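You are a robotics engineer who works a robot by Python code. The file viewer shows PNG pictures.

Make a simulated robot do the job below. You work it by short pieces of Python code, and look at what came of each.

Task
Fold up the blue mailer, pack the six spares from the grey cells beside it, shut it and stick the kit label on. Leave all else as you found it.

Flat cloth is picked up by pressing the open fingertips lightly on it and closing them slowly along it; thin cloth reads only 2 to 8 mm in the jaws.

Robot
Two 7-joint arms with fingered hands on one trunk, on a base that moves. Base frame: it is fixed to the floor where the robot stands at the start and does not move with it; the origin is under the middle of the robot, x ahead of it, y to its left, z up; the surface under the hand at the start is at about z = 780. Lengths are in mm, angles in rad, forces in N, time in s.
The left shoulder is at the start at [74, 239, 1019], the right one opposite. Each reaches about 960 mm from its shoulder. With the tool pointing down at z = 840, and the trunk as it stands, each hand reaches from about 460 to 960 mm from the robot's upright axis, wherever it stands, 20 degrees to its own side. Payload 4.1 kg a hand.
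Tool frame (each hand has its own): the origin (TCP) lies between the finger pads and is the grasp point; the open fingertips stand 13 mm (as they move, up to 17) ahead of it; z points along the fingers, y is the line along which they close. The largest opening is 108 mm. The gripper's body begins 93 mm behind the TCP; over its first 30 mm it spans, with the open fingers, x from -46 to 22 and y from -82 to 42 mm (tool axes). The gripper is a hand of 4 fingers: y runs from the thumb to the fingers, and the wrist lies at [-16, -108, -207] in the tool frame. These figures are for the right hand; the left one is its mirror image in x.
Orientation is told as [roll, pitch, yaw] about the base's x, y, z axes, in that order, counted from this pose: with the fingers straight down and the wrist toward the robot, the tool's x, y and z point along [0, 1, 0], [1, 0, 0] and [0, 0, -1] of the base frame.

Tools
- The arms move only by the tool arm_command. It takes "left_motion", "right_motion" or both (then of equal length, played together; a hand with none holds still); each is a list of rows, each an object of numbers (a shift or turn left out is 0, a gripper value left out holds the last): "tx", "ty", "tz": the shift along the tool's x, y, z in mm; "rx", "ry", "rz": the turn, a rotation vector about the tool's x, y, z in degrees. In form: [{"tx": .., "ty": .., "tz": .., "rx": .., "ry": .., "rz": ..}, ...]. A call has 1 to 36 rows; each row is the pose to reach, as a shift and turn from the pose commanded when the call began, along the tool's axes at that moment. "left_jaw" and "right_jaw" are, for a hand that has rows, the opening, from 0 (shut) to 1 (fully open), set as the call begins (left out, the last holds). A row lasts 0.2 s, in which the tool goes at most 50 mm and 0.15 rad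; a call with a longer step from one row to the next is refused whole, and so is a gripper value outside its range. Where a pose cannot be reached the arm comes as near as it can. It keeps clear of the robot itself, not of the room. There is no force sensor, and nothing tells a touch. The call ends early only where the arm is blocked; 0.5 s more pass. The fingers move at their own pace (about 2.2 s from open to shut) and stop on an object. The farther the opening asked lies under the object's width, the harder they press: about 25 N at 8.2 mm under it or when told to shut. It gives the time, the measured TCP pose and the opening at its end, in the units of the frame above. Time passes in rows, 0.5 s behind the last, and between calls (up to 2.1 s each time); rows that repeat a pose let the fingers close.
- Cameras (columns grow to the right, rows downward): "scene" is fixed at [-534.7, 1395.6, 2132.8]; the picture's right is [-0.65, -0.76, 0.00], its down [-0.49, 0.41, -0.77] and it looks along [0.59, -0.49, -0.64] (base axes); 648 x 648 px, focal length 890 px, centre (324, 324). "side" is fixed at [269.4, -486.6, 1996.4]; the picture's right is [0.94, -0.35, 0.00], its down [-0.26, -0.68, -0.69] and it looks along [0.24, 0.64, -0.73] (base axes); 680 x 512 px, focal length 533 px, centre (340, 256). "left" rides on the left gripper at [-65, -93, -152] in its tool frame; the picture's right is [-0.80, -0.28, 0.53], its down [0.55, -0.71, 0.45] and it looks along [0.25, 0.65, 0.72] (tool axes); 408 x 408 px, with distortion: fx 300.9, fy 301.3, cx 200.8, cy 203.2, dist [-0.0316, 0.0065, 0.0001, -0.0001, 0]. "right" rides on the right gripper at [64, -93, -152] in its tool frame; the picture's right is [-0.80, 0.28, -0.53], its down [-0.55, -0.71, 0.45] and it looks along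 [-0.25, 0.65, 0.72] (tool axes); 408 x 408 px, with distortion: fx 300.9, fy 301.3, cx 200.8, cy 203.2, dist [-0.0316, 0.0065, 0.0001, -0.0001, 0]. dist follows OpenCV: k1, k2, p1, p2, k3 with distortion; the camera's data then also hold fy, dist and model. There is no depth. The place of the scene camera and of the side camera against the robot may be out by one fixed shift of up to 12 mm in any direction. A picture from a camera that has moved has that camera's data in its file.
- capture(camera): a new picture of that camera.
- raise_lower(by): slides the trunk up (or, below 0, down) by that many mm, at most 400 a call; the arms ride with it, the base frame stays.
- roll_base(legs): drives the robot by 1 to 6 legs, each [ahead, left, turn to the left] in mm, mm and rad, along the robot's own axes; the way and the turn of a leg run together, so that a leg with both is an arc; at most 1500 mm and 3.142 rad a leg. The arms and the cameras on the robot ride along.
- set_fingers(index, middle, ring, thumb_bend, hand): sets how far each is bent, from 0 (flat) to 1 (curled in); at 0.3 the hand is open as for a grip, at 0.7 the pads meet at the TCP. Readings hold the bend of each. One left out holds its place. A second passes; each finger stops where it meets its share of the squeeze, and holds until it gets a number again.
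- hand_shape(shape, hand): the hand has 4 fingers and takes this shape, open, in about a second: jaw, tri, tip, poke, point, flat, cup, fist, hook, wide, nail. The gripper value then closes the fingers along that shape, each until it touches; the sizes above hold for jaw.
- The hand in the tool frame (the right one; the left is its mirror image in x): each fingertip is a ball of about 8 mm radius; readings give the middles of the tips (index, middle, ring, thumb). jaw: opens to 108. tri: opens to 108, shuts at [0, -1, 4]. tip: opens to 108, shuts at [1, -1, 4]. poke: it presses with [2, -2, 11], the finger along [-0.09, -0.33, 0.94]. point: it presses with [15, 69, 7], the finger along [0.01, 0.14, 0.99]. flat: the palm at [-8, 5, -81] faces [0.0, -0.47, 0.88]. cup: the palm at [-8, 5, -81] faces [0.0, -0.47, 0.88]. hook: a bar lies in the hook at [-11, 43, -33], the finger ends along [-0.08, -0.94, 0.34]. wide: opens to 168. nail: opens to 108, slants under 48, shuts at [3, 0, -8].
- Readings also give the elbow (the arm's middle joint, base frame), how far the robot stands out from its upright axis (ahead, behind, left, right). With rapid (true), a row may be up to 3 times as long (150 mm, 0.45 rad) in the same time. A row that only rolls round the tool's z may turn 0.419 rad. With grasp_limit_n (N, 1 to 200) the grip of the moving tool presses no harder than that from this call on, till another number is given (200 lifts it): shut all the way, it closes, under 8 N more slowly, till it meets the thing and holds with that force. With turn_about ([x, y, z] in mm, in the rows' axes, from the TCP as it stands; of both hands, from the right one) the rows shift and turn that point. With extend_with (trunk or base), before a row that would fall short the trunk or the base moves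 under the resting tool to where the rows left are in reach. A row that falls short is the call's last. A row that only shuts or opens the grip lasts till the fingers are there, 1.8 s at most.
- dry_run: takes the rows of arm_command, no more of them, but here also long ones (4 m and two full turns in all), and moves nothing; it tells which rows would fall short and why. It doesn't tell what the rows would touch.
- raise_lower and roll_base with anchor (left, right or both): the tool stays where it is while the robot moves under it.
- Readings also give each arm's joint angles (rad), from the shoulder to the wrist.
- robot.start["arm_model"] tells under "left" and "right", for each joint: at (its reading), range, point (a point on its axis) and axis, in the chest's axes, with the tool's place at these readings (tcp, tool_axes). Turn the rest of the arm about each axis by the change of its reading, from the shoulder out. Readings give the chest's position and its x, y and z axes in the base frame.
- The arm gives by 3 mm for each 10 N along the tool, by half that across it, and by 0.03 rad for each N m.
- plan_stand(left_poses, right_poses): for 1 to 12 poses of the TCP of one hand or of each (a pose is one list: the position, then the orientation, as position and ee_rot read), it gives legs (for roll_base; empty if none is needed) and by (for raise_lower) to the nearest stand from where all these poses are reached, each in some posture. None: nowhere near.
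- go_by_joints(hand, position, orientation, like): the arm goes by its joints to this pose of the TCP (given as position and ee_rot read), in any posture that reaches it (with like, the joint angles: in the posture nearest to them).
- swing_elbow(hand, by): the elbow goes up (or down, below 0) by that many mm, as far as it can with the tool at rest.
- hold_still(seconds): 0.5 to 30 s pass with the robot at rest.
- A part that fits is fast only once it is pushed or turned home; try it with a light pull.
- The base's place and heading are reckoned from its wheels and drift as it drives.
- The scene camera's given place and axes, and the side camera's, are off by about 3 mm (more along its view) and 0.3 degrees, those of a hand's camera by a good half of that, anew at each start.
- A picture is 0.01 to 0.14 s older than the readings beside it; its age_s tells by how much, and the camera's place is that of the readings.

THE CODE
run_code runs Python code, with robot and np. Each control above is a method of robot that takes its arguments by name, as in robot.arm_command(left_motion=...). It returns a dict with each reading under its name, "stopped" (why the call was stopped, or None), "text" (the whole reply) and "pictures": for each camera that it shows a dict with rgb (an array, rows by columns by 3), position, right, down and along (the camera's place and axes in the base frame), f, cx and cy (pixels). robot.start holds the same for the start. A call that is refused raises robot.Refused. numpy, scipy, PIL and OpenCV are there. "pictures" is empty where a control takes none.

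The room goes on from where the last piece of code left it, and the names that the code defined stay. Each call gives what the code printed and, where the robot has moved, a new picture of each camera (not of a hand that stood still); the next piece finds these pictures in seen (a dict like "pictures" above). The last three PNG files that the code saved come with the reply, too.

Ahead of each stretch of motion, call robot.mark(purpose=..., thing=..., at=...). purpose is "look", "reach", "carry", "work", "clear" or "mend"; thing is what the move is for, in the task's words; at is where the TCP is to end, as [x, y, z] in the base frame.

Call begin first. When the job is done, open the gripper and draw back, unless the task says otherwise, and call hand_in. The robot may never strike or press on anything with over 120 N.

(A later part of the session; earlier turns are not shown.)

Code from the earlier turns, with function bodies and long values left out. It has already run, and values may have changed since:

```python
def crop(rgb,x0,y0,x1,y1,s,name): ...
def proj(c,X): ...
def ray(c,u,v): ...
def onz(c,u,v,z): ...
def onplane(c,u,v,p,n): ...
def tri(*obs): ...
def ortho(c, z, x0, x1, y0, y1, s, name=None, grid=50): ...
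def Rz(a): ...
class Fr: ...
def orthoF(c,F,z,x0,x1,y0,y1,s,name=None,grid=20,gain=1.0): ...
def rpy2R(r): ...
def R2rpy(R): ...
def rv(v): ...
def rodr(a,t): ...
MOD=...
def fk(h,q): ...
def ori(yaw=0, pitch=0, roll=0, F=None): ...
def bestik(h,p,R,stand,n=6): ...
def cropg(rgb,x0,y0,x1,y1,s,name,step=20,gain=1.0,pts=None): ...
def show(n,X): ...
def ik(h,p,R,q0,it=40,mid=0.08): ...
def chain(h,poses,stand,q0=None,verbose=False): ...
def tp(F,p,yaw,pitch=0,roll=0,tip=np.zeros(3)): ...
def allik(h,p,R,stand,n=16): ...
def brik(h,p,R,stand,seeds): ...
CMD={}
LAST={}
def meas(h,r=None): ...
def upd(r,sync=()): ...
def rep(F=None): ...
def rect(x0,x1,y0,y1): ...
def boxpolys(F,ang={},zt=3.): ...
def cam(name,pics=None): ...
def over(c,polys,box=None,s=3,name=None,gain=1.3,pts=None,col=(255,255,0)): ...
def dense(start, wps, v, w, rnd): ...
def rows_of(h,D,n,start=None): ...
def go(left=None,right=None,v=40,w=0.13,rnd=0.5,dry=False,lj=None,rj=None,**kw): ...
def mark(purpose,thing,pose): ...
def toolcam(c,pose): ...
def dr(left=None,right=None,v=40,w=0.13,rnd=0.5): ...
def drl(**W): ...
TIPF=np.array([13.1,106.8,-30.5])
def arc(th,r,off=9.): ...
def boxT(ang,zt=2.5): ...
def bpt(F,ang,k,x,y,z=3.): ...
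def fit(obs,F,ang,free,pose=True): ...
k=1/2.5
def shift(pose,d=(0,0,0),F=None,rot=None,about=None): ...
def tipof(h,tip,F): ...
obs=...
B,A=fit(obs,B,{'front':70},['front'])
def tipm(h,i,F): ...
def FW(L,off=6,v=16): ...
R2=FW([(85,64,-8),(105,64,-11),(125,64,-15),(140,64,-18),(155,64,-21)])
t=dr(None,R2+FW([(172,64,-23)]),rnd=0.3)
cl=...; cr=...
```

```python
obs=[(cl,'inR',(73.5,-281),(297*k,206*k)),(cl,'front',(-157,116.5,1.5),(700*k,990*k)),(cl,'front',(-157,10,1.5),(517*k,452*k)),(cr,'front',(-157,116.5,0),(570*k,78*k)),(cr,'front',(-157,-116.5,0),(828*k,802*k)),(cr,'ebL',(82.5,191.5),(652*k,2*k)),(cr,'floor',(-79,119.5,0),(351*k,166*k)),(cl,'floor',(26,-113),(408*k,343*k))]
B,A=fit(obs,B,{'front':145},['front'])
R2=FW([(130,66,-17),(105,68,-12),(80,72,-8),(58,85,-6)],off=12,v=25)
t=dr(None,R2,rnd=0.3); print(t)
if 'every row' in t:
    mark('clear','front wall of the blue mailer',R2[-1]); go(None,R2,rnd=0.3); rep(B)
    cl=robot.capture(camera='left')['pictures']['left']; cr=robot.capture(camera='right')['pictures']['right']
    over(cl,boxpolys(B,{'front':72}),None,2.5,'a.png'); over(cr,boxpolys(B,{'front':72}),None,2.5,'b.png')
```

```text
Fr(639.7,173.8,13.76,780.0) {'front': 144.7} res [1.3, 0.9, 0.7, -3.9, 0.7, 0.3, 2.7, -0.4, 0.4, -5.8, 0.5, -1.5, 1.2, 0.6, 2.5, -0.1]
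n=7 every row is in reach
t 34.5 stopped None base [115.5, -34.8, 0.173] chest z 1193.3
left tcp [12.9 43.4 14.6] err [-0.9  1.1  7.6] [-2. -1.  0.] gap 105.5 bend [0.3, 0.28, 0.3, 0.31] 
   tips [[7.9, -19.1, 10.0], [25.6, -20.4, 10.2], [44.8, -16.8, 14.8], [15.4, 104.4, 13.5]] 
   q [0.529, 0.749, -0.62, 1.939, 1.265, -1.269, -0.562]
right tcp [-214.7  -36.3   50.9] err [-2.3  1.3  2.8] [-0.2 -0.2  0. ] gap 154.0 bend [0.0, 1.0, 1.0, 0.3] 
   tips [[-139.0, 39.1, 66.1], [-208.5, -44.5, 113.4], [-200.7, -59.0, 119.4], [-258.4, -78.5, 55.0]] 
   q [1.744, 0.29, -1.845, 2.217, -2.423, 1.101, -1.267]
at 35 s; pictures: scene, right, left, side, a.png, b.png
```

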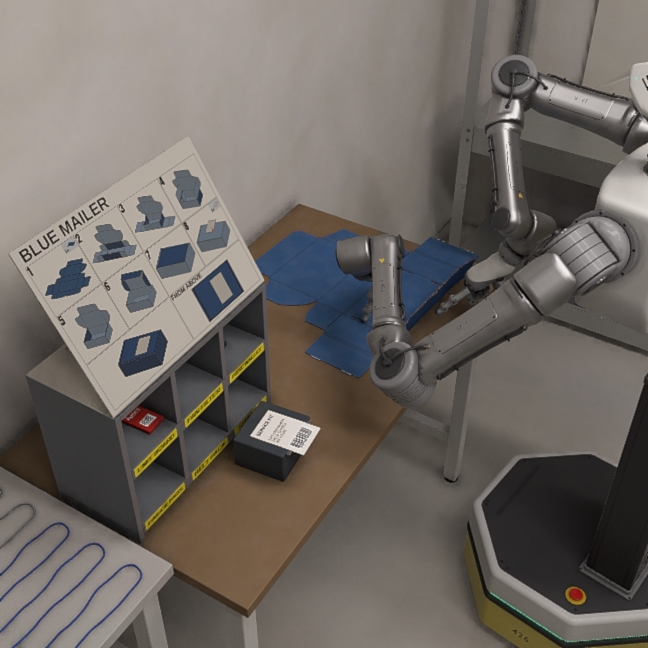

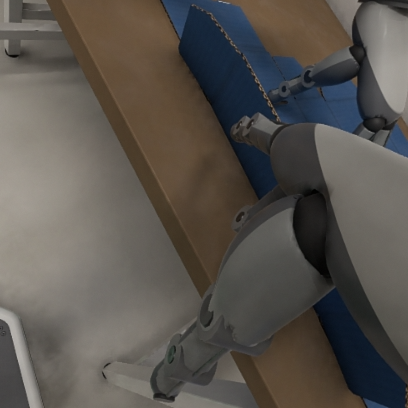

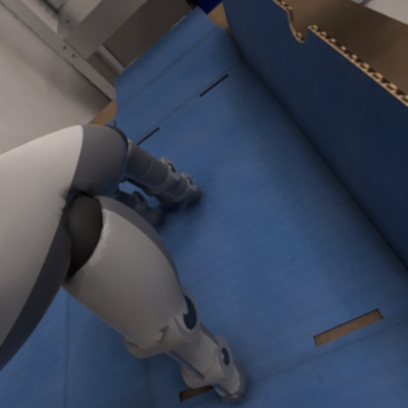

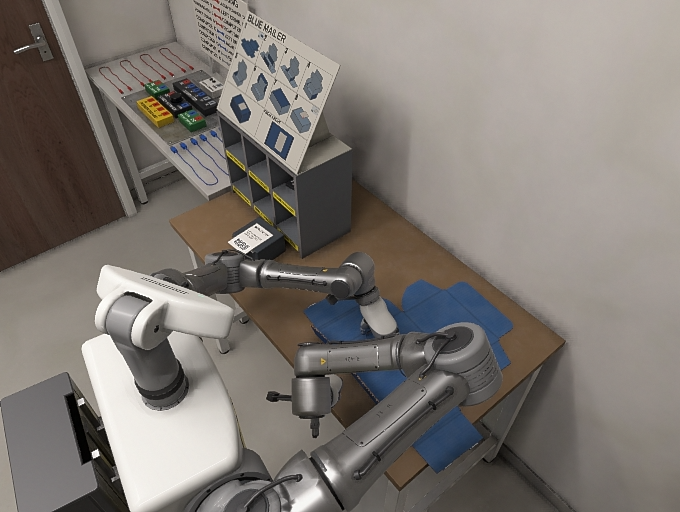

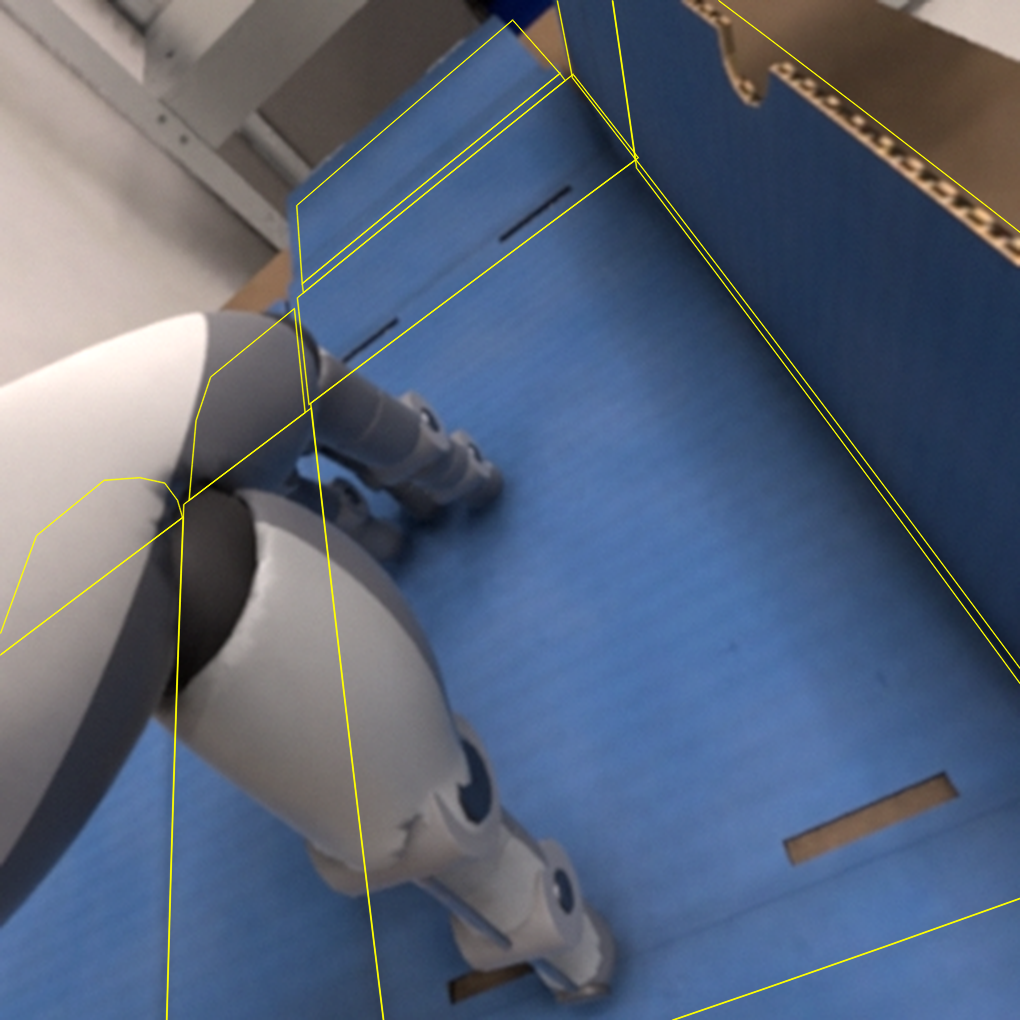

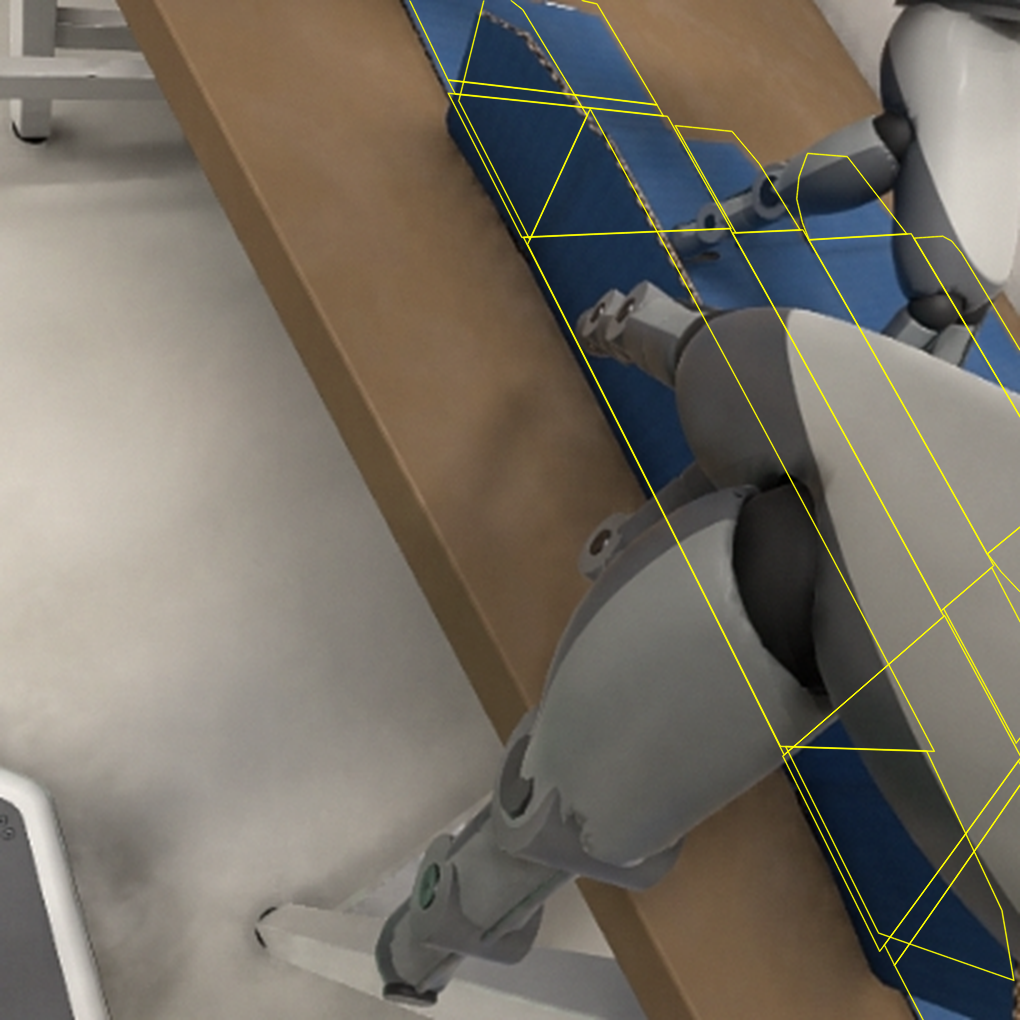

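```python
obs=[(cl,'inR',(-73.5,-281),(493*k,17*k)),(cl,'inR',(73.5,-281),(289*k,197*k)),(cl,'front',(-157,10,3),(773*k,70*k)),(cl,'front',(-157,-10,3),(716*k,26*k)),(cl,'floor',(-58,110.5),(945*k,771*k)),(cl,'floor',(-26,110.5),(783*k,843*k)),(cl,'floor',(-58,-113),(570*k,187*k)),(cl,'floor',(-26,-113),(500*k,240*k)),(cr,'efL',(-141,191.5,1.5),(478*k,12*k)),(cr,'efL',(-82.5,191.5,0),(448*k,120*k)),(cr,'ebL',(82.5,191.5),(682*k,138*k)),(cr,'efR',(-82.5,-191.5,0),(873*k,972*k))]
B,A=fit(obs,B,{'front':75},['front','efL','efR'])
rep(B)
over(cam('side'),boxpolys(B,A),(270,250,570,500),3.5,'c.png')
cropg(cl['rgb'],120,140,260,408,4,'a.png',step=0,gain=1.8);
cropg(cr['rgb'],160,0,330,130,6,'b.png',step=0,gain=1.8);
```

```text
Fr(644.2,162.3,14.56,780.0) {'front': 74.3, 'efL': -6.8, 'efR': -8.0} res [1.8, 0.7, -0.5, 2.2, 0.2, 0.8, 2.7, 2.7, -0.3, 0.1, 0.8, -0.9, 1.2, 2.2, 1.4, 2.3, 1.9, 0.4, -0.8, 4.2, 0.2, 1.2, 0.8, 2.3]
t 34.5 stopped None base [115.5, -34.8, 0.173] chest z 1193.3
left tcp [12.  55.5 14.6] err [-0.9  1.1  7.6] [-2. -1.  0.] gap 105.5 bend [0.3, 0.28, 0.3, 0.31] 
   tips [[6.2, -7.0, 10.0], [23.8, -8.5, 10.2], [43.1, -5.2, 14.8], [15.4, 116.5, 13.5]] 
   q [0.529, 0.749, -0.62, 1.939, 1.265, -1.269, -0.562]
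right tcp [-216.7  -21.1   50.9] err [-2.3  1.4  2.8] [-0.2 -0.2  0. ] gap 154.0 bend [0.0, 1.0, 1.0, 0.3] 
   tips [[-139.9, 53.3, 66.1], [-210.6, -29.4, 113.4], [-203.0, -43.9, 119.4], [-261.0, -62.6, 55.0]] 
   q [1.744, 0.29, -1.845, 2.217, -2.423, 1.101, -1.267]
at 35 s; pictures: c.png, a.png, b.png
```

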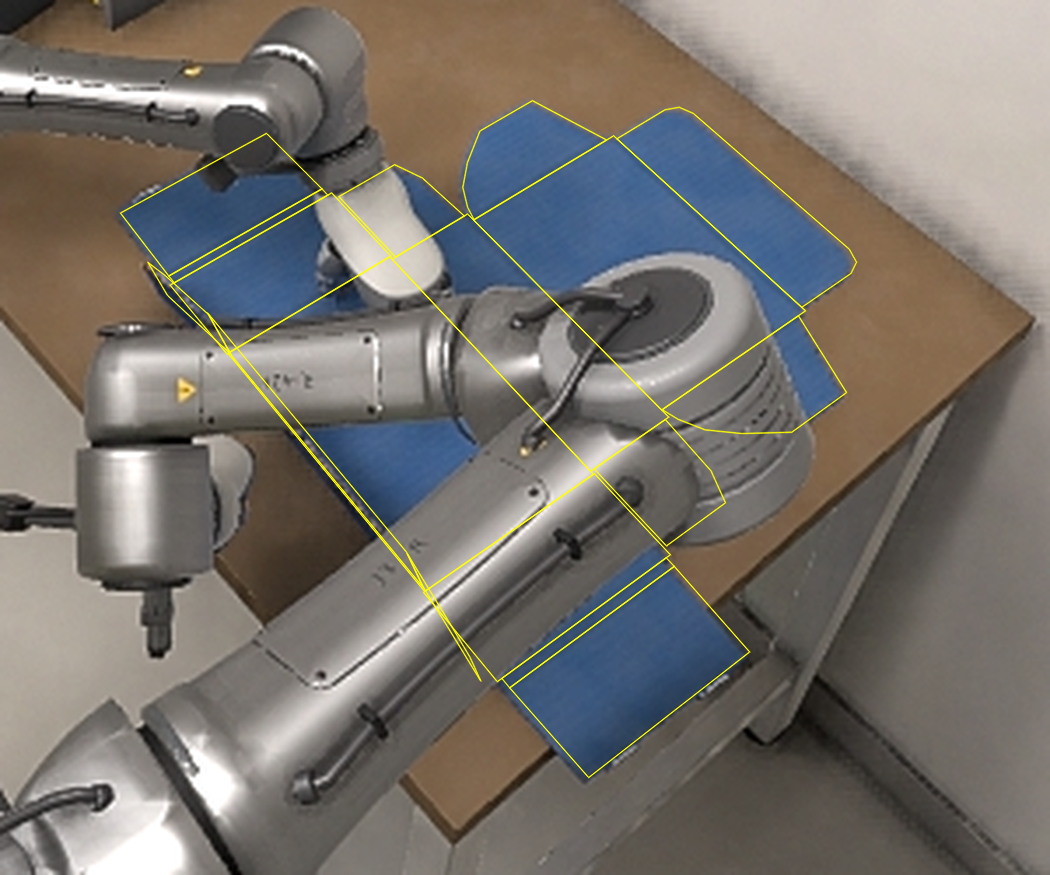

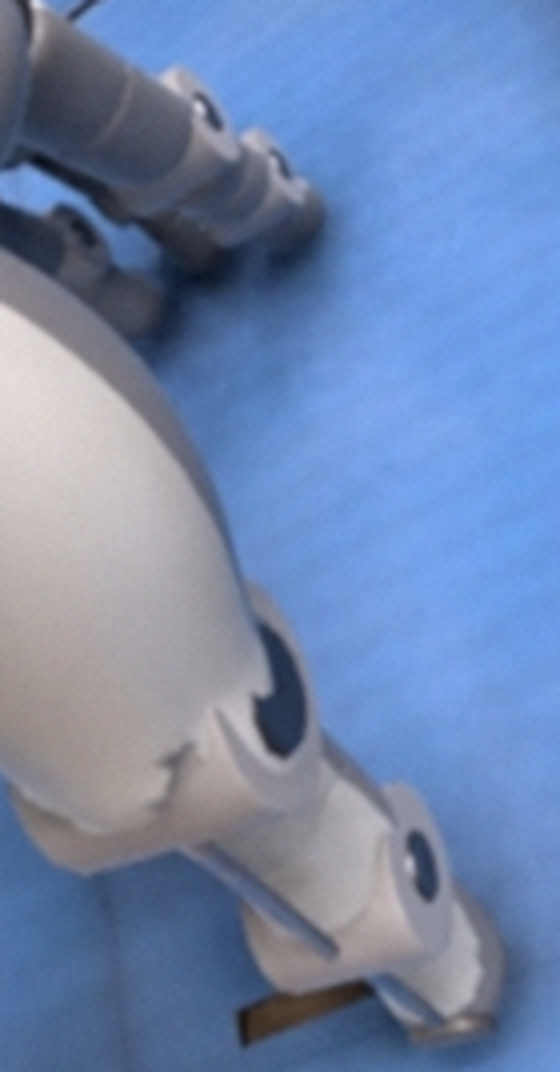

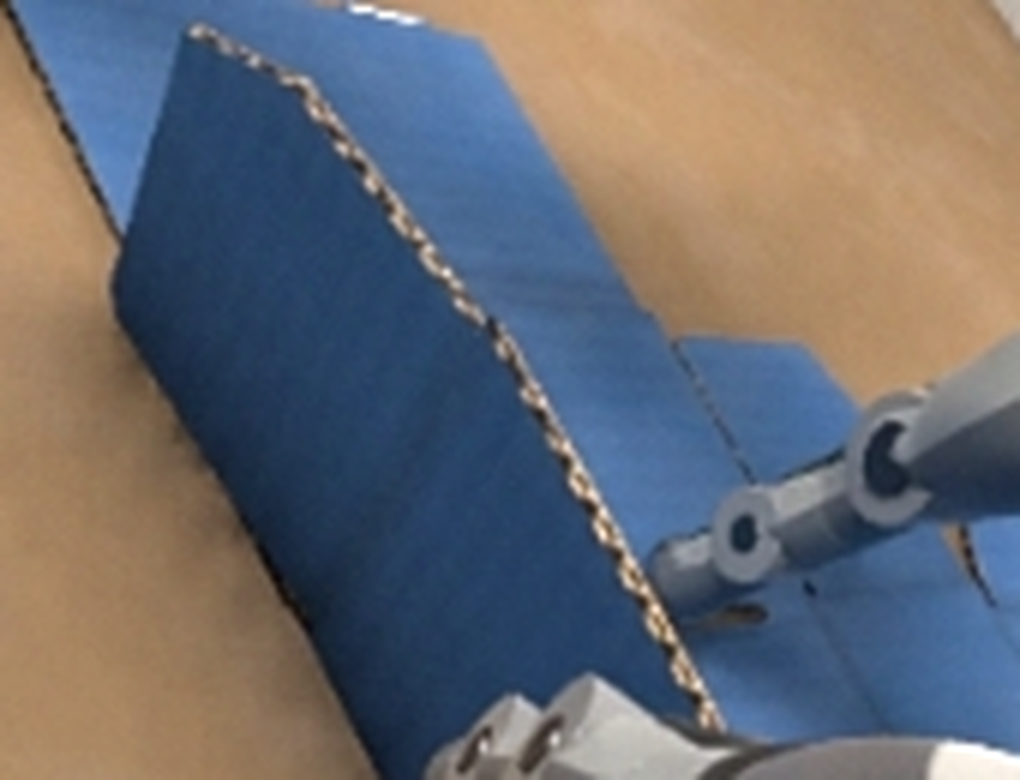

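```python
def wristd(h,wps,v=40,w=0.13):
    r=LAST['r'];C=np.array(r['chest axes']).T;sh=C@MOD[h]['pt'][1]+r['chest position']
    D=dense(CMD[h],wps,v,w,0.5);_,ps=rows_of(h,D,max(2,int(np.ceil(D[2]))))
    wr=np.array([16 if h=='left' else -16,-108,-207.])
    return [int(np.linalg.norm(p+R@wr-sh)) for p,R in ps]
B2=Fr(635,35,0)
Rw=[tp(B,[-125,35,130],45,-25,0,TIPF),tp(B,[-20,-120,170],60,-25,0,TIPF),tp(B,[110,-300,130],72,-5,0,TIPF),tp(B2,[152,-225,40],92,18,0,TIPF)]
Lw=[shift(CMD['left'],(0,0,22),B),tp(B,[-8,10,26],-90,0,12)]
print(wristd('right',Rw),wristd('left',Lw))
print(dr(Lw,Rw))
print(drl(left=Lw+[tp(B,[-8,10,-6],-90,0,12),tp(B2,[-12,10,-6],-90,0,30)],right=Rw+[tp(B2,[152,-100,-14],92,20,0,TIPF),tp(B2,[34,-100,51],92,5,0,TIPF)][:1]+[tp(B2,[34,-100,51],92,5,0,TIPF)][:0]) if False else '')
print(drl(left=Lw+[tp(B,[-8,10,-6],-90,0,12),tp(B2,[-12,10,-6],-90,0,30)]))
print(drl(right=Rw+[tp(B2,[152,-100,-14],92,20,0,TIPF),tp(B2,[90,-100,68],92,12,0,TIPF),tp(B2,[34,-100,51],92,5,0,TIPF)]))
```

```text
[347, 349, 360, 375, 382, 388, 397, 411, 428, 445, 464, 487, 514, 544, 577, 606, 620, 637, 659, 677, 680] [527, 514, 489, 473, 471]
n=21 right hand would fall short: row 9, 10, 11, 12, 13, 14, 15, 16, 17, 18, 19, 20, 21 (row 9: joint 7 at its end (1 is at the shoulder); short by 6.0 mm and 0.017 rad; another posture of the arm reaches the last pose; with extend_with the robot looks for a place 

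every row is in reach
right hand would fall short: row 2, 3, 4, 5, 6, 7 (row 2: joint 7 at its end (1 is at the shoulder); short by 27.0 mm and 0.035 rad; another posture of the arm reaches the last pose; with extend_with the robot looks for a place from which the rows are in reach)
at 35 s; pictures: scene, side
```

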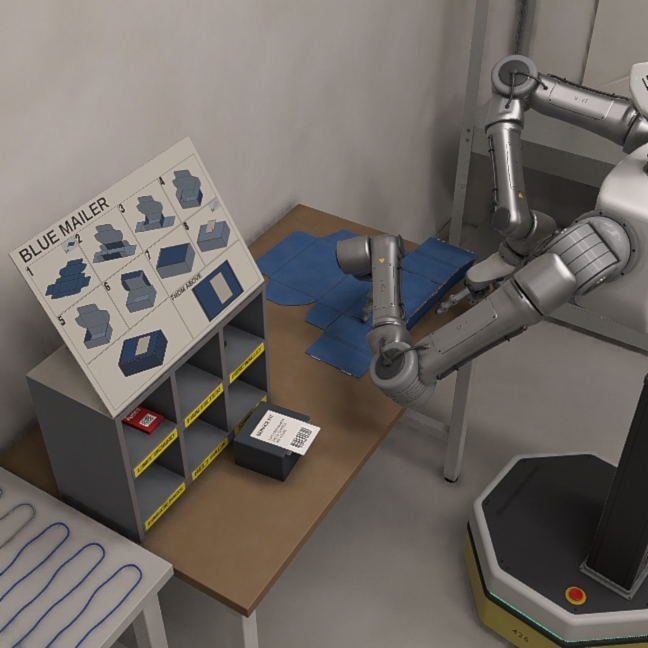

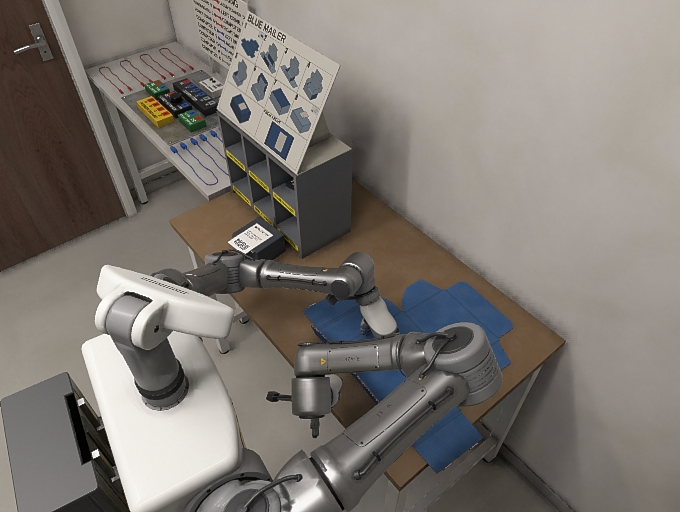

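```python
def standnow():
    r=LAST['r']; C=np.array(r['chest axes']).T; return (r['chest position'][0],r['chest position'][1],np.degrees(np.arctan2(C[1,0],C[0,0])),r['chest position'][2])
def fkw(h,q):
    r=LAST['r']; C=np.array(r['chest axes']).T; p,R,pts,axs=fk(h,q); o=np.array(r['chest position']); return C@p+o,C@R,pts@C.T+o
tgt=tp(B2,[152,-235,70],92,15,0,TIPF)
sols=allik('right',*tgt,standnow(),24)
for q,mg,e in sols: print(q.round(2),round(mg,2),e.round())
qn=np.array(LAST['r']['right_joint angles'])
for qt in [s[0] for s in sols if s[0][5]>0 and s[0][6]>0][:2]:
    print('to',qt.round(2))
    for f in np.linspace(0,1,11):
        p,R,pts=fkw('right',qn+(qt-qn)*f)
        print(round(f,1),'tip',B.l(p+R@TIPF).round(),'thumb',B.l(p+R@[-6,-61,2]).round(),'wrist',B.l(pts[5]).round(),'elbow',pts[3].round())
```

```text
[ 0.95  1.09 -1.59  0.95 -0.24  1.11  1.08] 0.9 [ 527. -498. 1113.]
[ 0.6   0.9  -0.42  1.22  1.9  -1.38 -1.37] 0.63 [ 488. -489. 1019.]
[ 0.61  0.83 -0.44  0.79 -1.23  1.46  1.38] 0.54 [ 495. -466. 1002.]
[ 1.43  0.91 -2.37  0.9  -2.72 -1.16 -2.19] 0.14 [ 598. -406. 1208.]
[1.37 0.27 2.38 1.23 1.92 1.88 0.35] 0.13 [ 619. -225. 1120.]
to [ 0.95  1.09 -1.59  0.95 -0.24  1.11  1.08]
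0.0 tip [-140.   53.   73.] thumb [-264.  -66.   57.] wrist [-279.  -88.  270.] elbow [ 611. -136. 1263.]
0.1 tip [-85. -11.  46.] thumb [-252.  -51.   56.] wrist [-239.  -84.  268.] elbow [ 622. -173. 1243.]
0.2 tip [-62. -84.  18.] thumb [-222.  -35.   59.] wrist [-194.  -89.  265.] elbow [ 629. -211. 1222.]
0.3 tip [ -69. -151.   -7.] thumb [-171.  -30.   60.] wrist [-143. -106.  259.] elbow [ 631. -249. 1201.]
0.4 tip [ -95. -200.  -22.] thumb [-108.  -47.   57.] wrist [ -91. -138.  251.] elbow [ 628. -287. 1181.]
0.5 tip [-123. -225.  -25.] thumb [-42. -92.  46.] wrist [ -40. -186.  239.] elbow [ 621. -326. 1163.]
0.6 tip [-137. -233.  -17.] thumb [  13. -162.   30.] wrist [   3. -252.  225.] elbow [ 609. -363. 1147.]
0.7 tip [-124. -237.    1.] thumb [  47. -251.   12.] wrist [  35. -334.  209.] elbow [ 593. -400. 1133.]
0.8 tip [ -81. -254.   22.] thumb [  59. -349.   -4.] wrist [  51. -429.  195.] elbow [ 574. -435. 1123.]
0.9 tip [ -19. -301.   45.] thumb [  52. -447.  -11.] wrist [  46. -533.  186.] elbow [ 551. -468. 1116.]
1.0 tip [  46. -387.   69.] thumb [  31. -541.   -5.] wrist [  20. -641.  185.] elbow [ 527. -499. 1114.]
to [ 0.61  0.83 -0.44  0.79 -1.23  1.46  1.38]
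0.0 tip [-140.   53.   73.] thumb [-264.  -66.   57.] wrist [-279.  -88.  270.] elbow [ 611. -136. 1263.]
0.1 tip [-72.  45.  83.] thumb [-238.    3.   75.] wrist [-241.  -58.  281.] elbow [ 621. -166. 1230.]
0.2 tip [-18.  11.  82.] thumb [-184.   53.  104.] wrist [-191.  -45.  295.] elbow [ 627. -197. 1196.]
0.3 tip [ 12. -39.  69.] thumb [-105.   70.  133.] wrist [-132.  -51.  308.] elbow [ 627. -229. 1163.]
0.4 tip [ 20. -89.  51.] thumb [-14.  46. 152.] wrist [-69. -81. 316.] elbow [ 622. -263. 1131.]
0.5 tip [  13. -133.   35.] thumb [ 71. -20. 152.] wrist [  -9. -135.  314.] elbow [ 612. -298. 1101.]
0.6 tip [   3. -168.   29.] thumb [ 132. -118.  131.] wrist [  41. -211.  303.] elbow [ 597. -332. 1074.]
0.7 tip [  -0. -201.   33.] thumb [ 156. -234.   96.] wrist [  74. -306.  281.] elbow [ 577. -367. 1049.]
0.8 tip [   9. -242.   44.] thumb [ 142. -350.   55.] wrist [  84. -414.  251.] elbow [ 553. -401. 1029.]
0.9 tip [  28. -302.   58.] thumb [  97. -454.   18.] wrist [  66. -528.  218.] elbow [ 526. -435. 1014.]
1.0 tip [  46. -387.   69.] thumb [  31. -541.   -5.] wrist [  20. -641.  185.] elbow [ 495. -466. 1003.]
at 35 s; pictures: none, as the robot has not moved
```

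```python
def tochest(p,R):
    r=LAST['r']; C=np.array(r['chest axes']).T; return C.T@(p-np.array(r['chest position'])),C.T@R
def follow(h,q,wps,start=None,mid=0.02,pr=True):
    D=dense(start or CMD[h],wps,30,0.1,0.3);_,ps=rows_of(h,D,int(np.ceil(D[2])),start);worst=9;we=0
    for p,R in ps:
        q,ep,er,mg=ik(h,*tochest(p,R),q,7,mid);worst=min(worst,mg);we=max(we,ep)
    if pr: print('q',q.round(2),'worst margin',round(worst,2),'err',round(we,1),'elbow',fkw(h,q)[2][3].round())
    return q
def swing(h,q,by):
    p,R,pts,axs=fk(h,q);z0=pts[3][2];q=q.copy();prev=None
    for i in range(200):
        pp,RR,pts,axs=fk(h,q);J=np.vstack([np.cross(axs,pp-pts).T/300,axs.T]);n=np.linalg.svd(J)[2][-1]
        dz=fk(h,q+n*1e-3)[2][3][2]-pts[3][2]; n=n*np.sign(dz*by)
        if prev is not None and n@prev<0: break
        prev=n;q=ik(h,p,R,q+0.03*n,2,0)[0]
        if abs(fk(h,q)[2][3][2]-z0)>=abs(by): break
    print('swung',q.round(2),'elbow',fkw(h,q)[2][3].round());return q
Ra_=[tp(B,[-128,35,125],40,-22,0,TIPF),tp(B,[-50,-120,165],35,-20,0,TIPF),tp(B2,[60,-230,150],45,-10,0,TIPF)]
Rb_=[tp(B2,[140,-240,100],70,2,0,TIPF),tp(B2,[152,-225,45],92,16,0,TIPF)]
print(wristd('right',Ra_)); print(dr(None,Ra_))
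q1=follow('right',qn,Ra_)
for by in (-150,-250,-330):
    q2=swing('right',q1,by); q3=follow('right',q2,Rb_,Ra_[-1]); q4=follow('right',q3,[tp(B2,[152,-100,-14],92,20,0,TIPF),tp(B2,[90,-100,68],92,12,0,TIPF),tp(B2,[34,-100,51],92,5,0,TIPF)],Rb_[-1])
```

```text
[347, 347, 354, 357, 350, 345, 345, 344, 336, 331, 332, 339, 350, 361, 362]
n=15 every row is in reach
q [ 1.68  1.61 -2.1   2.07 -1.55  0.52 -2.99] worst margin 0.01 err 2.6 elbow [ 428. -571. 1322.]
swung [ 0.44  1.48 -0.54  2.06 -1.7   1.02 -2.99] elbow [ 390. -609. 1172.]
q [ 0.77  0.65 -0.17  0.36 -1.5   1.54 -2.99] worst margin 0.01 err 85.6 elbow [ 544. -396. 1010.]
q [ 0.47  0.77 -0.42  1.45 -1.61  1.29 -2.99] worst margin 0.01 err 84.5 elbow [ 459. -467.  963.]
swung [ 0.26  1.26 -0.2   2.05 -1.8   1.29 -2.99] elbow [ 380. -597. 1087.]
q [ 0.77  0.65 -0.17  0.36 -1.51  1.54 -2.99] worst margin 0.01 err 85.6 elbow [ 544. -396. 1009.]
q [ 0.47  0.77 -0.42  1.45 -1.61  1.29 -2.99] worst margin 0.01 err 84.5 elbow [ 459. -467.  963.]
swung [ 0.26  1.26 -0.2   2.05 -1.8   1.29 -2.99] elbow [ 380. -597. 1087.]
q [ 0.77  0.65 -0.17  0.36 -1.51  1.54 -2.99] worst margin 0.01 err 85.6 elbow [ 544. -396. 1009.]
q [ 0.47  0.77 -0.42  1.45 -1.61  1.29 -2.99] worst margin 0.01 err 84.5 elbow [ 459. -467.  963.]
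at 35 s; pictures: scene, side
```

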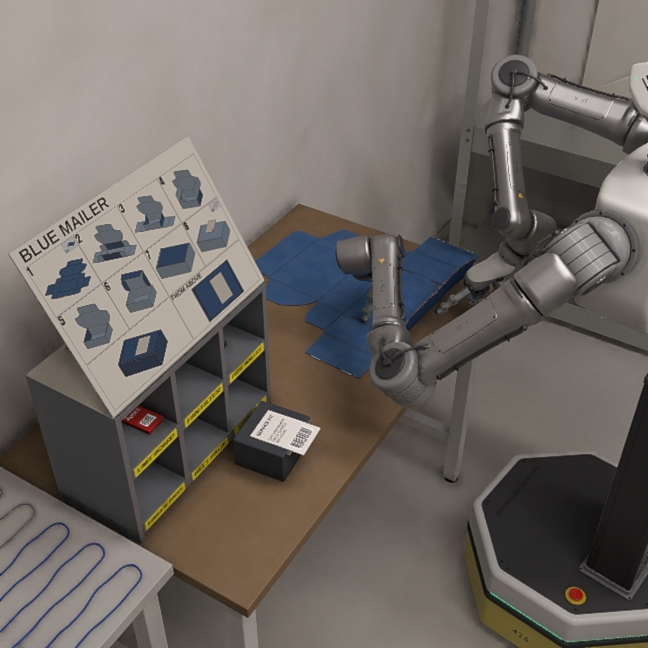

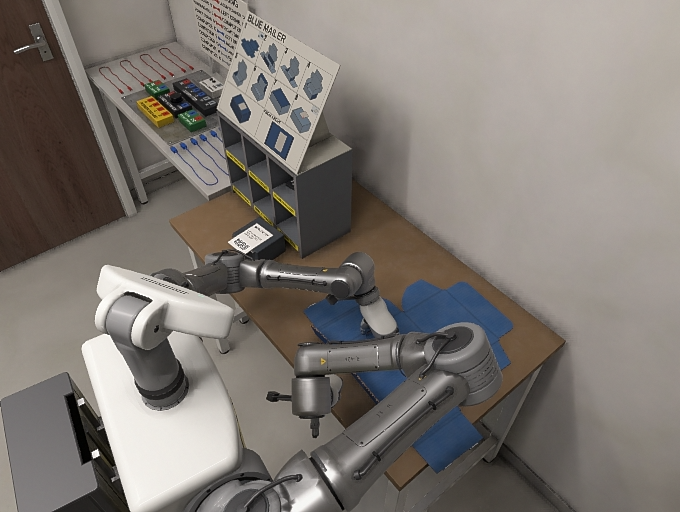

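```python
W0=Fr(0,0,0,0)
best=[]
for ps,yw,pt in [([620,-300,1010],30,0),([660,-300,1010],30,15),([680,-320,1030],35,25),([700,-330,1020],20,20),([700,-300,1000],45,15)]:
    wps=[tp(B,[-128,35,125],38,-20,0,TIPF),tp(B,[-40,-130,190],30,-15,0,TIPF),tp(W0,ps,yw,pt)]
    qa=follow('right',qn,wps)
    for pe,ye,pte in [([760,-330,940],80,10),([780,-320,900],90,15),([740,-330,980],60,20)]:
        E=tp(W0,pe,ye,pte); qe,ep,er,mg=ik('right',*tochest(*E),[0.6,0.9,-0.42,1.22,1.9,-1.38,-1.37],40)
        tr=[fkw('right',qa+(qe-qa)*f) for f in np.linspace(0,1,31)]
        pp=np.array([t[0] for t in tr]);tt=np.array([t[0]+t[1]@TIPF for t in tr])
        a,b=pp[0],pp[-1];u=np.clip((pp-a)@(b-a)/((b-a)@(b-a)),0,1);dev=np.linalg.norm(pp-a-u[:,None]*(b-a),axis=1).max()
        print('   ',pe,ye,qe.round(2),'dev',round(dev),'min z',round(pp[:,2].min()),'tip minz',round(tt[:,2].min()),'tip y',round(tt[:,1].min()),round(tt[:,1].max()),'x',round(tt[:,0].max()))
```

```text
q [ 1.91  1.89 -2.08  2.23 -1.67  0.65 -2.75] worst margin 0.22 err 0.0 elbow [ 332. -607. 1328.]
    [760, -330, 940] 80 [ 0.46  1.22 -0.26  1.73  1.93 -1.25 -0.87] dev 404 min z 940 tip minz 980 tip y -287 -160 x 948
    [780, -320, 900] 90 [ 0.55  1.1  -0.33  1.49  2.01 -1.38 -1.16] dev 437 min z 900 tip minz 936 tip y -331 -164 x 995
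    [740, -330, 980] 60 [ 0.13  1.31 -0.01  2.    1.83 -0.88 -0.53] dev 350 min z 980 tip minz 1040 tip y -246 -146 x 863
q [ 1.83  1.91 -2.08  2.21 -1.93  0.35 -2.58] worst margin 0.2 err 0.0 elbow [ 323. -611. 1322.]
    [760, -330, 940] 80 [ 0.46  1.22 -0.26  1.73  1.93 -1.25 -0.87] dev 383 min z 940 tip minz 973 tip y -325 -196 x 955
    [780, -320, 900] 90 [ 0.55  1.1  -0.33  1.49  2.01 -1.38 -1.16] dev 415 min z 900 tip minz 927 tip y -374 -199 x 997
    [740, -330, 980] 60 [ 0.13  1.31 -0.01  2.    1.83 -0.88 -0.53] dev 328 min z 980 tip minz 1040 tip y -246 -186 x 879
q [ 2.43  2.1  -2.56  2.12 -1.31  0.17 -2.99] worst margin 0.01 err 121.3 elbow [ 277. -626. 1273.]
    [760, -330, 940] 80 [ 0.46  1.22 -0.26  1.73  1.93 -1.25 -0.87] dev 316 min z 940 tip minz 981 tip y -389 -229 x 959
    [780, -320, 900] 90 [ 0.55  1.1  -0.33  1.49  2.01 -1.38 -1.16] dev 356 min z 900 tip minz 942 tip y -433 -225 x 991
    [740, -330, 980] 60 [ 0.13  1.31 -0.01  2.    1.83 -0.88 -0.53] dev 251 min z 980 tip minz 1043 tip y -317 -232 x 906
q [ 1.79  1.91 -1.99  2.2  -2.28  0.42 -2.14] worst margin 0.21 err 0.0 elbow [ 326. -610. 1324.]
    [760, -330, 940] 80 [ 0.46  1.22 -0.26  1.73  1.93 -1.25 -0.87] dev 372 min z 940 tip minz 974 tip y -321 -196 x 958
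    [780, -320, 900] 90 [ 0.55  1.1  -0.33  1.49  2.01 -1.38 -1.16] dev 397 min z 900 tip minz 928 tip y -371 -202 x 1002
    [740, -330, 980] 60 [ 0.13  1.31 -0.01  2.    1.83 -0.88 -0.53] dev 326 min z 980 tip minz 1043 tip y -287 -179 x 877
q [ 0.69  1.78 -1.    1.98 -1.08  0.32 -2.99] worst margin 0.01 err 31.8 elbow [ 355. -615. 1275.]
    [760, -330, 940] 80 [ 0.46  1.22 -0.26  1.73  1.93 -1.25 -0.87] dev 318 min z 938 tip minz 958 tip y -420 -229 x 953
    [780, -320, 900] 90 [ 0.55  1.1  -0.33  1.49  2.01 -1.38 -1.16] dev 348 min z 893 tip minz 904 tip y -472 -225 x 980
    [740, -330, 980] 60 [ 0.13  1.31 -0.01  2.    1.83 -0.88 -0.53] dev 266 min z 980 tip minz 1030 tip y -340 -246 x 902
at 35 s; pictures: none, as the robot has not moved
```

```python
Rw=[tp(B,[-128,35,125],38,-20,0,TIPF),tp(B,[-40,-130,190],30,-15,0,TIPF),tp(W0,[690,-320,1000],25,15)]
Lw=[shift(CMD['left'],(0,0,22),B),tp(B,[-8,10,28],-90,0,12)]
t=dr(Lw,Rw);print(t)
if 'every row' in t:
    mark('reach','back wall of the blue mailer',Rw[-1]); go(Lw,Rw)
    E=tp(B2,[152,-235,110],88,12,0,TIPF); qe=ik('right',*tochest(*E),[0.6,0.9,-0.42,1.22,1.9,-1.38,-1.37],40)[0]; print(E[0],qe.round(2))
    mark('reach','back wall of the blue mailer',E)
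    try:
        r=upd(robot.go_by_joints(hand='right',position=[float(x) for x in E[0]],orientation=[float(x) for x in R2rpy(E[1])],like=[float(x) for x in qe])); CMD['right']=E
    except robot.Refused as e: print('refused',e)
    robot.mark(purpose='reach',thing='blue mailer',at=[float(x) for x in B.w([-8,10,-6]).round(1)])
    r=upd(robot.hand_shape(shape='wide',hand='left')); rep(B); print(r['left_fingertips'])
```

```text
n=17 every row is in reach
[ 796.6675117  -298.52226558  837.9615296 ] [ 0.57  1.01 -0.42  1.44  1.89 -1.29 -1.16]
t 44.9 stopped None base [115.6, -34.8, 0.173] chest z 1193.6
left tcp [-10.2  10.2  30.7] err [-2.2  0.2  2.7] [ 0.2 -0.  -0.2] gap 163.7 bend [0.12, 0.16, 0.13, 0.0] 
   tips [[-21.9, -80.2, 46.2], [-3.6, -77.8, 46.4], [12.6, -78.4, 54.9], [-2.9, 99.6, 48.8]] 
   q [0.475, 0.714, -0.686, 2.124, 1.009, -1.215, -0.503]
right tcp [  32.  -482.9   57.3] err [ 0.3  1.4 -0.7] [-0.1  0.1  0.1] gap 154.0 bend [0.0, 1.0, 1.0, 0.3] 
   tips [[47.2, -387.1, 104.5], [36.7, -504.5, 116.7], [51.0, -513.4, 121.4], [21.4, -541.0, 42.5]] 
   q [0.574, 1.037, -0.452, 1.452, 1.916, -1.269, -1.169]
[[-7.9, 90.4, -17.9], [10.1, 87.9, -14.3], [27.7, 88.4, -19.2], [10.5, -89.5, -15.9]]
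at 45 s; pictures: scene, right, left, side
```

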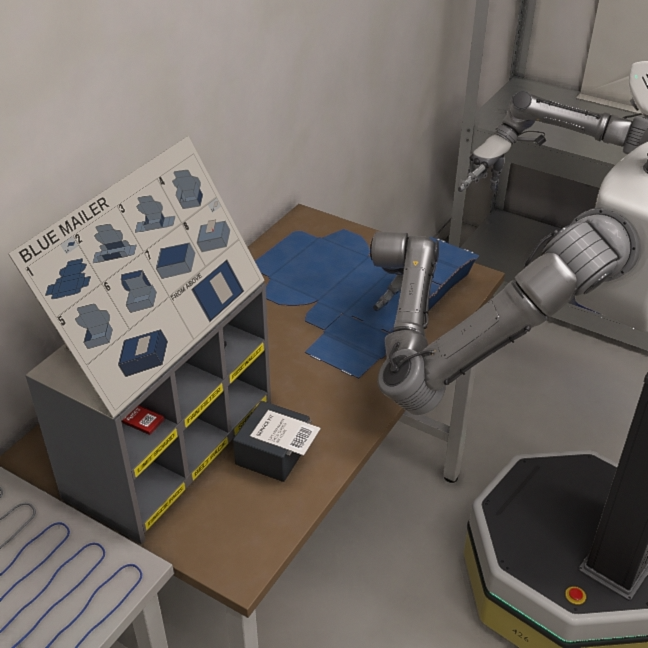

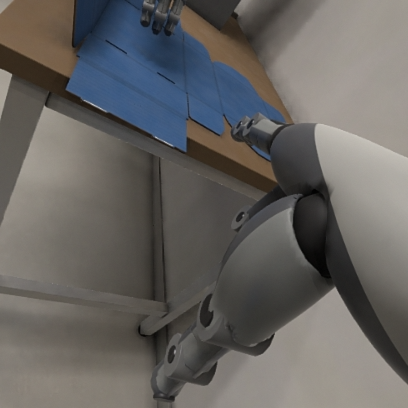

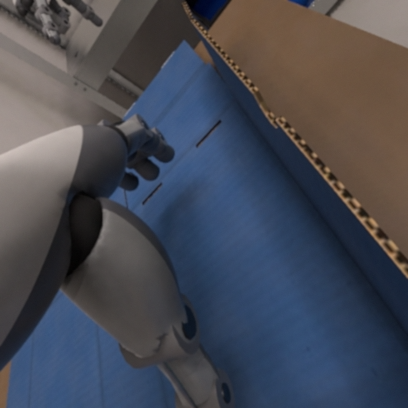

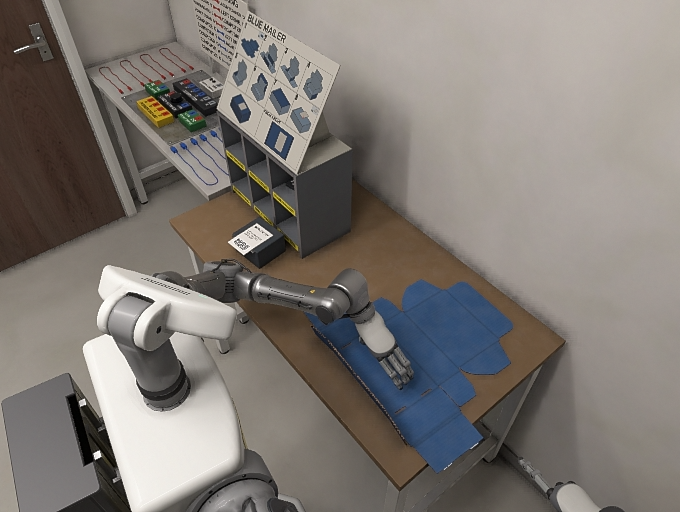

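```python
CMD['left']=(CMD['left'][0]+np.array([-1.3,-0.3,2.2]),CMD['left'][1])
def curtips(h):
    d=robot.dry_run(**{h+'_motion':[{'tx':0}]}); tips=np.array(d[h+' fingertips at the last pose, as now bent (base frame)'],float)
    return tips
TW=np.array(LAST['r']['left_fingertips'])
def presspose(F,x,y,yaw,roll,tips,press,z0=10.3):
    best=None
    for pt in np.arange(-12,12,0.1):
        R=ori(yaw,pt,roll); z=(tips@R.T)[:,2]; e=abs(z[:3].min()-z[3])
        if best is None or e<best[0]: best=(e,pt,z[3])
    return tp(F,[x,y,z0-press-best[2]],yaw,best[1],roll)
over(cam('side'),boxpolys(B,A),(270,250,570,500),3.5,'c.png'); over(cam('right'),boxpolys(B,A),(40,0,320,200),4,'b.png'); over(cam('left'),boxpolys(B,A),None,2.5,'a.png')
print(B.l(presspose(B,-8,8,-90,12,TW,7)[0]))
```

```text
[ -8.           8.         -13.49742247]
at 45 s; pictures: c.png, b.png, a.png
```

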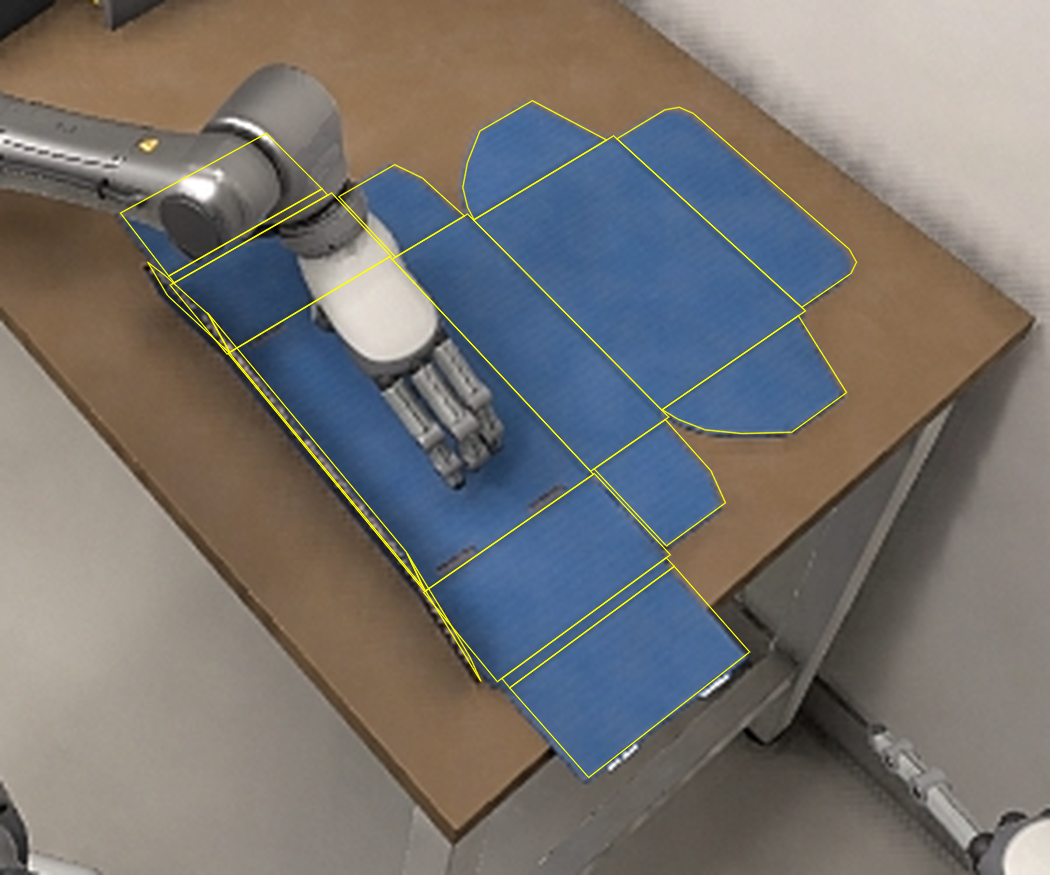

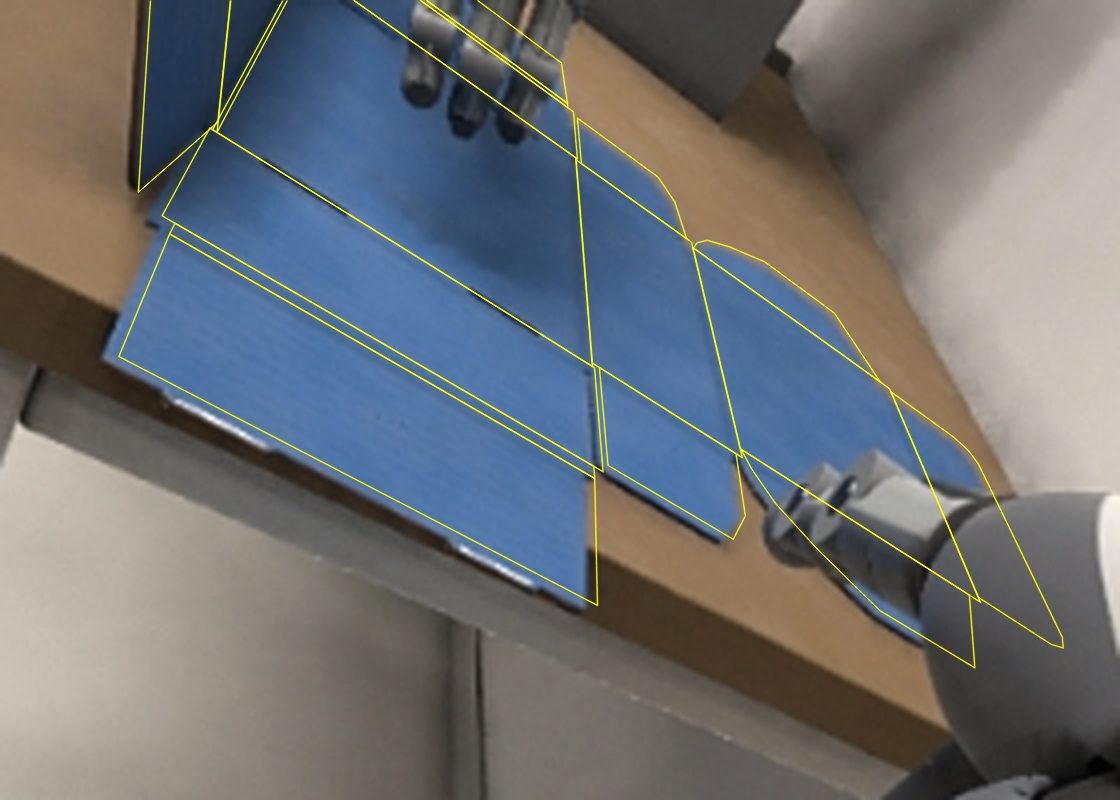

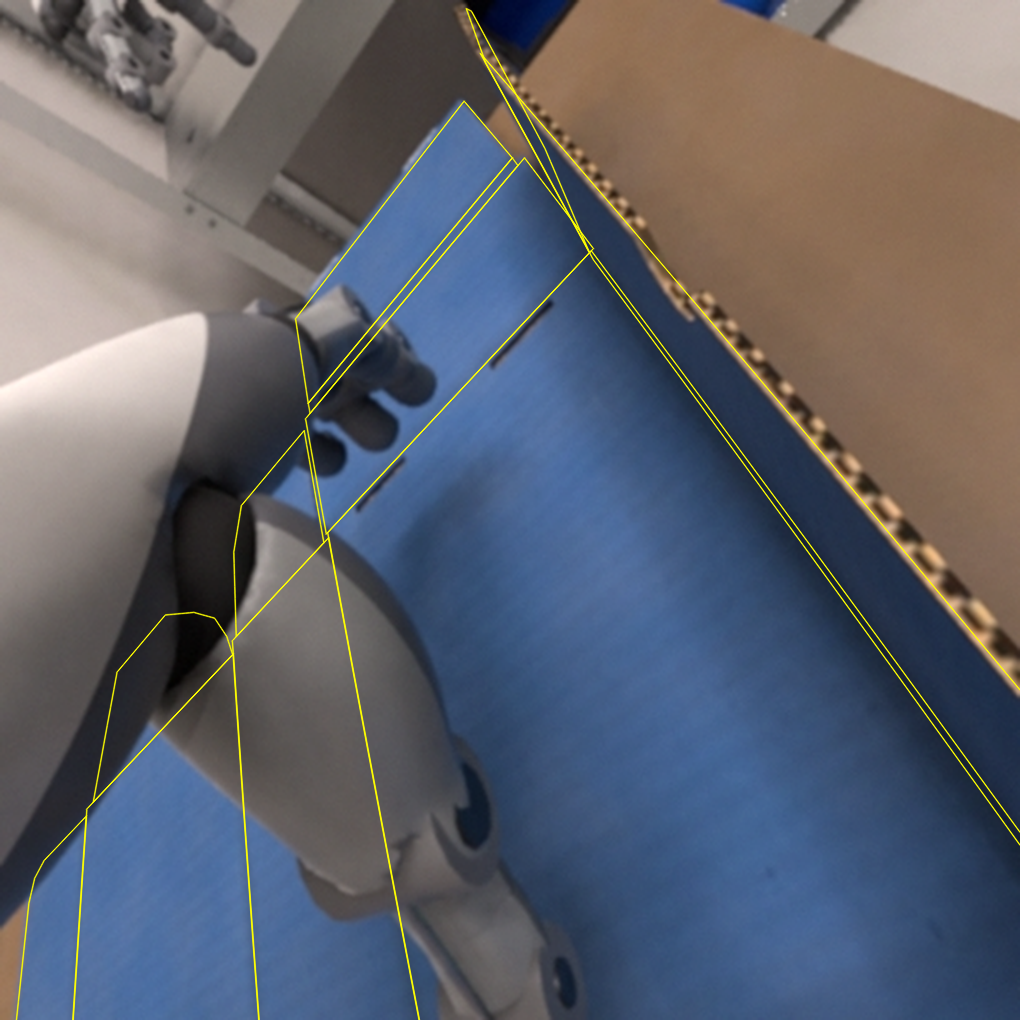

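```python
Lp=presspose(B,-8,8,-90,12,TW,7)
mark('reach','blue mailer',Lp); go([(*Lp,12)],None,rnd=0.3); rep(B); print(LAST['r']['left_fingertips'])
```

```text
t 46.4 stopped None base [115.6, -34.8, 0.173] chest z 1193.9
left tcp [-12.1   7.8 -10. ] err [-4.1 -0.2  3.5] [ 0.4 -0.3 -0.1] gap 168.3 bend [0.11, 0.14, 0.1, 0.0] 
   tips [[-24.9, -84.0, 8.5], [-6.6, -83.9, 10.4], [10.2, -83.9, 18.9], [-4.7, 98.9, 7.9]] 
   q [0.435, 0.686, -0.723, 2.056, 0.963, -1.145, -0.56]
right tcp [  30.5 -483.6   58.8] err [-1.2  0.8  0.8] [-0.1 -0.   0.1] gap 154.0 bend [0.0, 1.0, 1.0, 0.3] 
   tips [[45.6, -387.7, 106.0], [35.1, -505.1, 118.2], [49.3, -514.0, 123.0], [19.8, -541.7, 44.1]] 
   q [0.574, 1.035, -0.452, 1.45, 1.916, -1.269, -1.169]
[[-8.4, 91.9, -20.5], [9.9, 91.8, -18.4], [28.1, 91.8, -23.2], [10.9, -91.0, -16.2]]
at 46 s; pictures: scene, left, side
```

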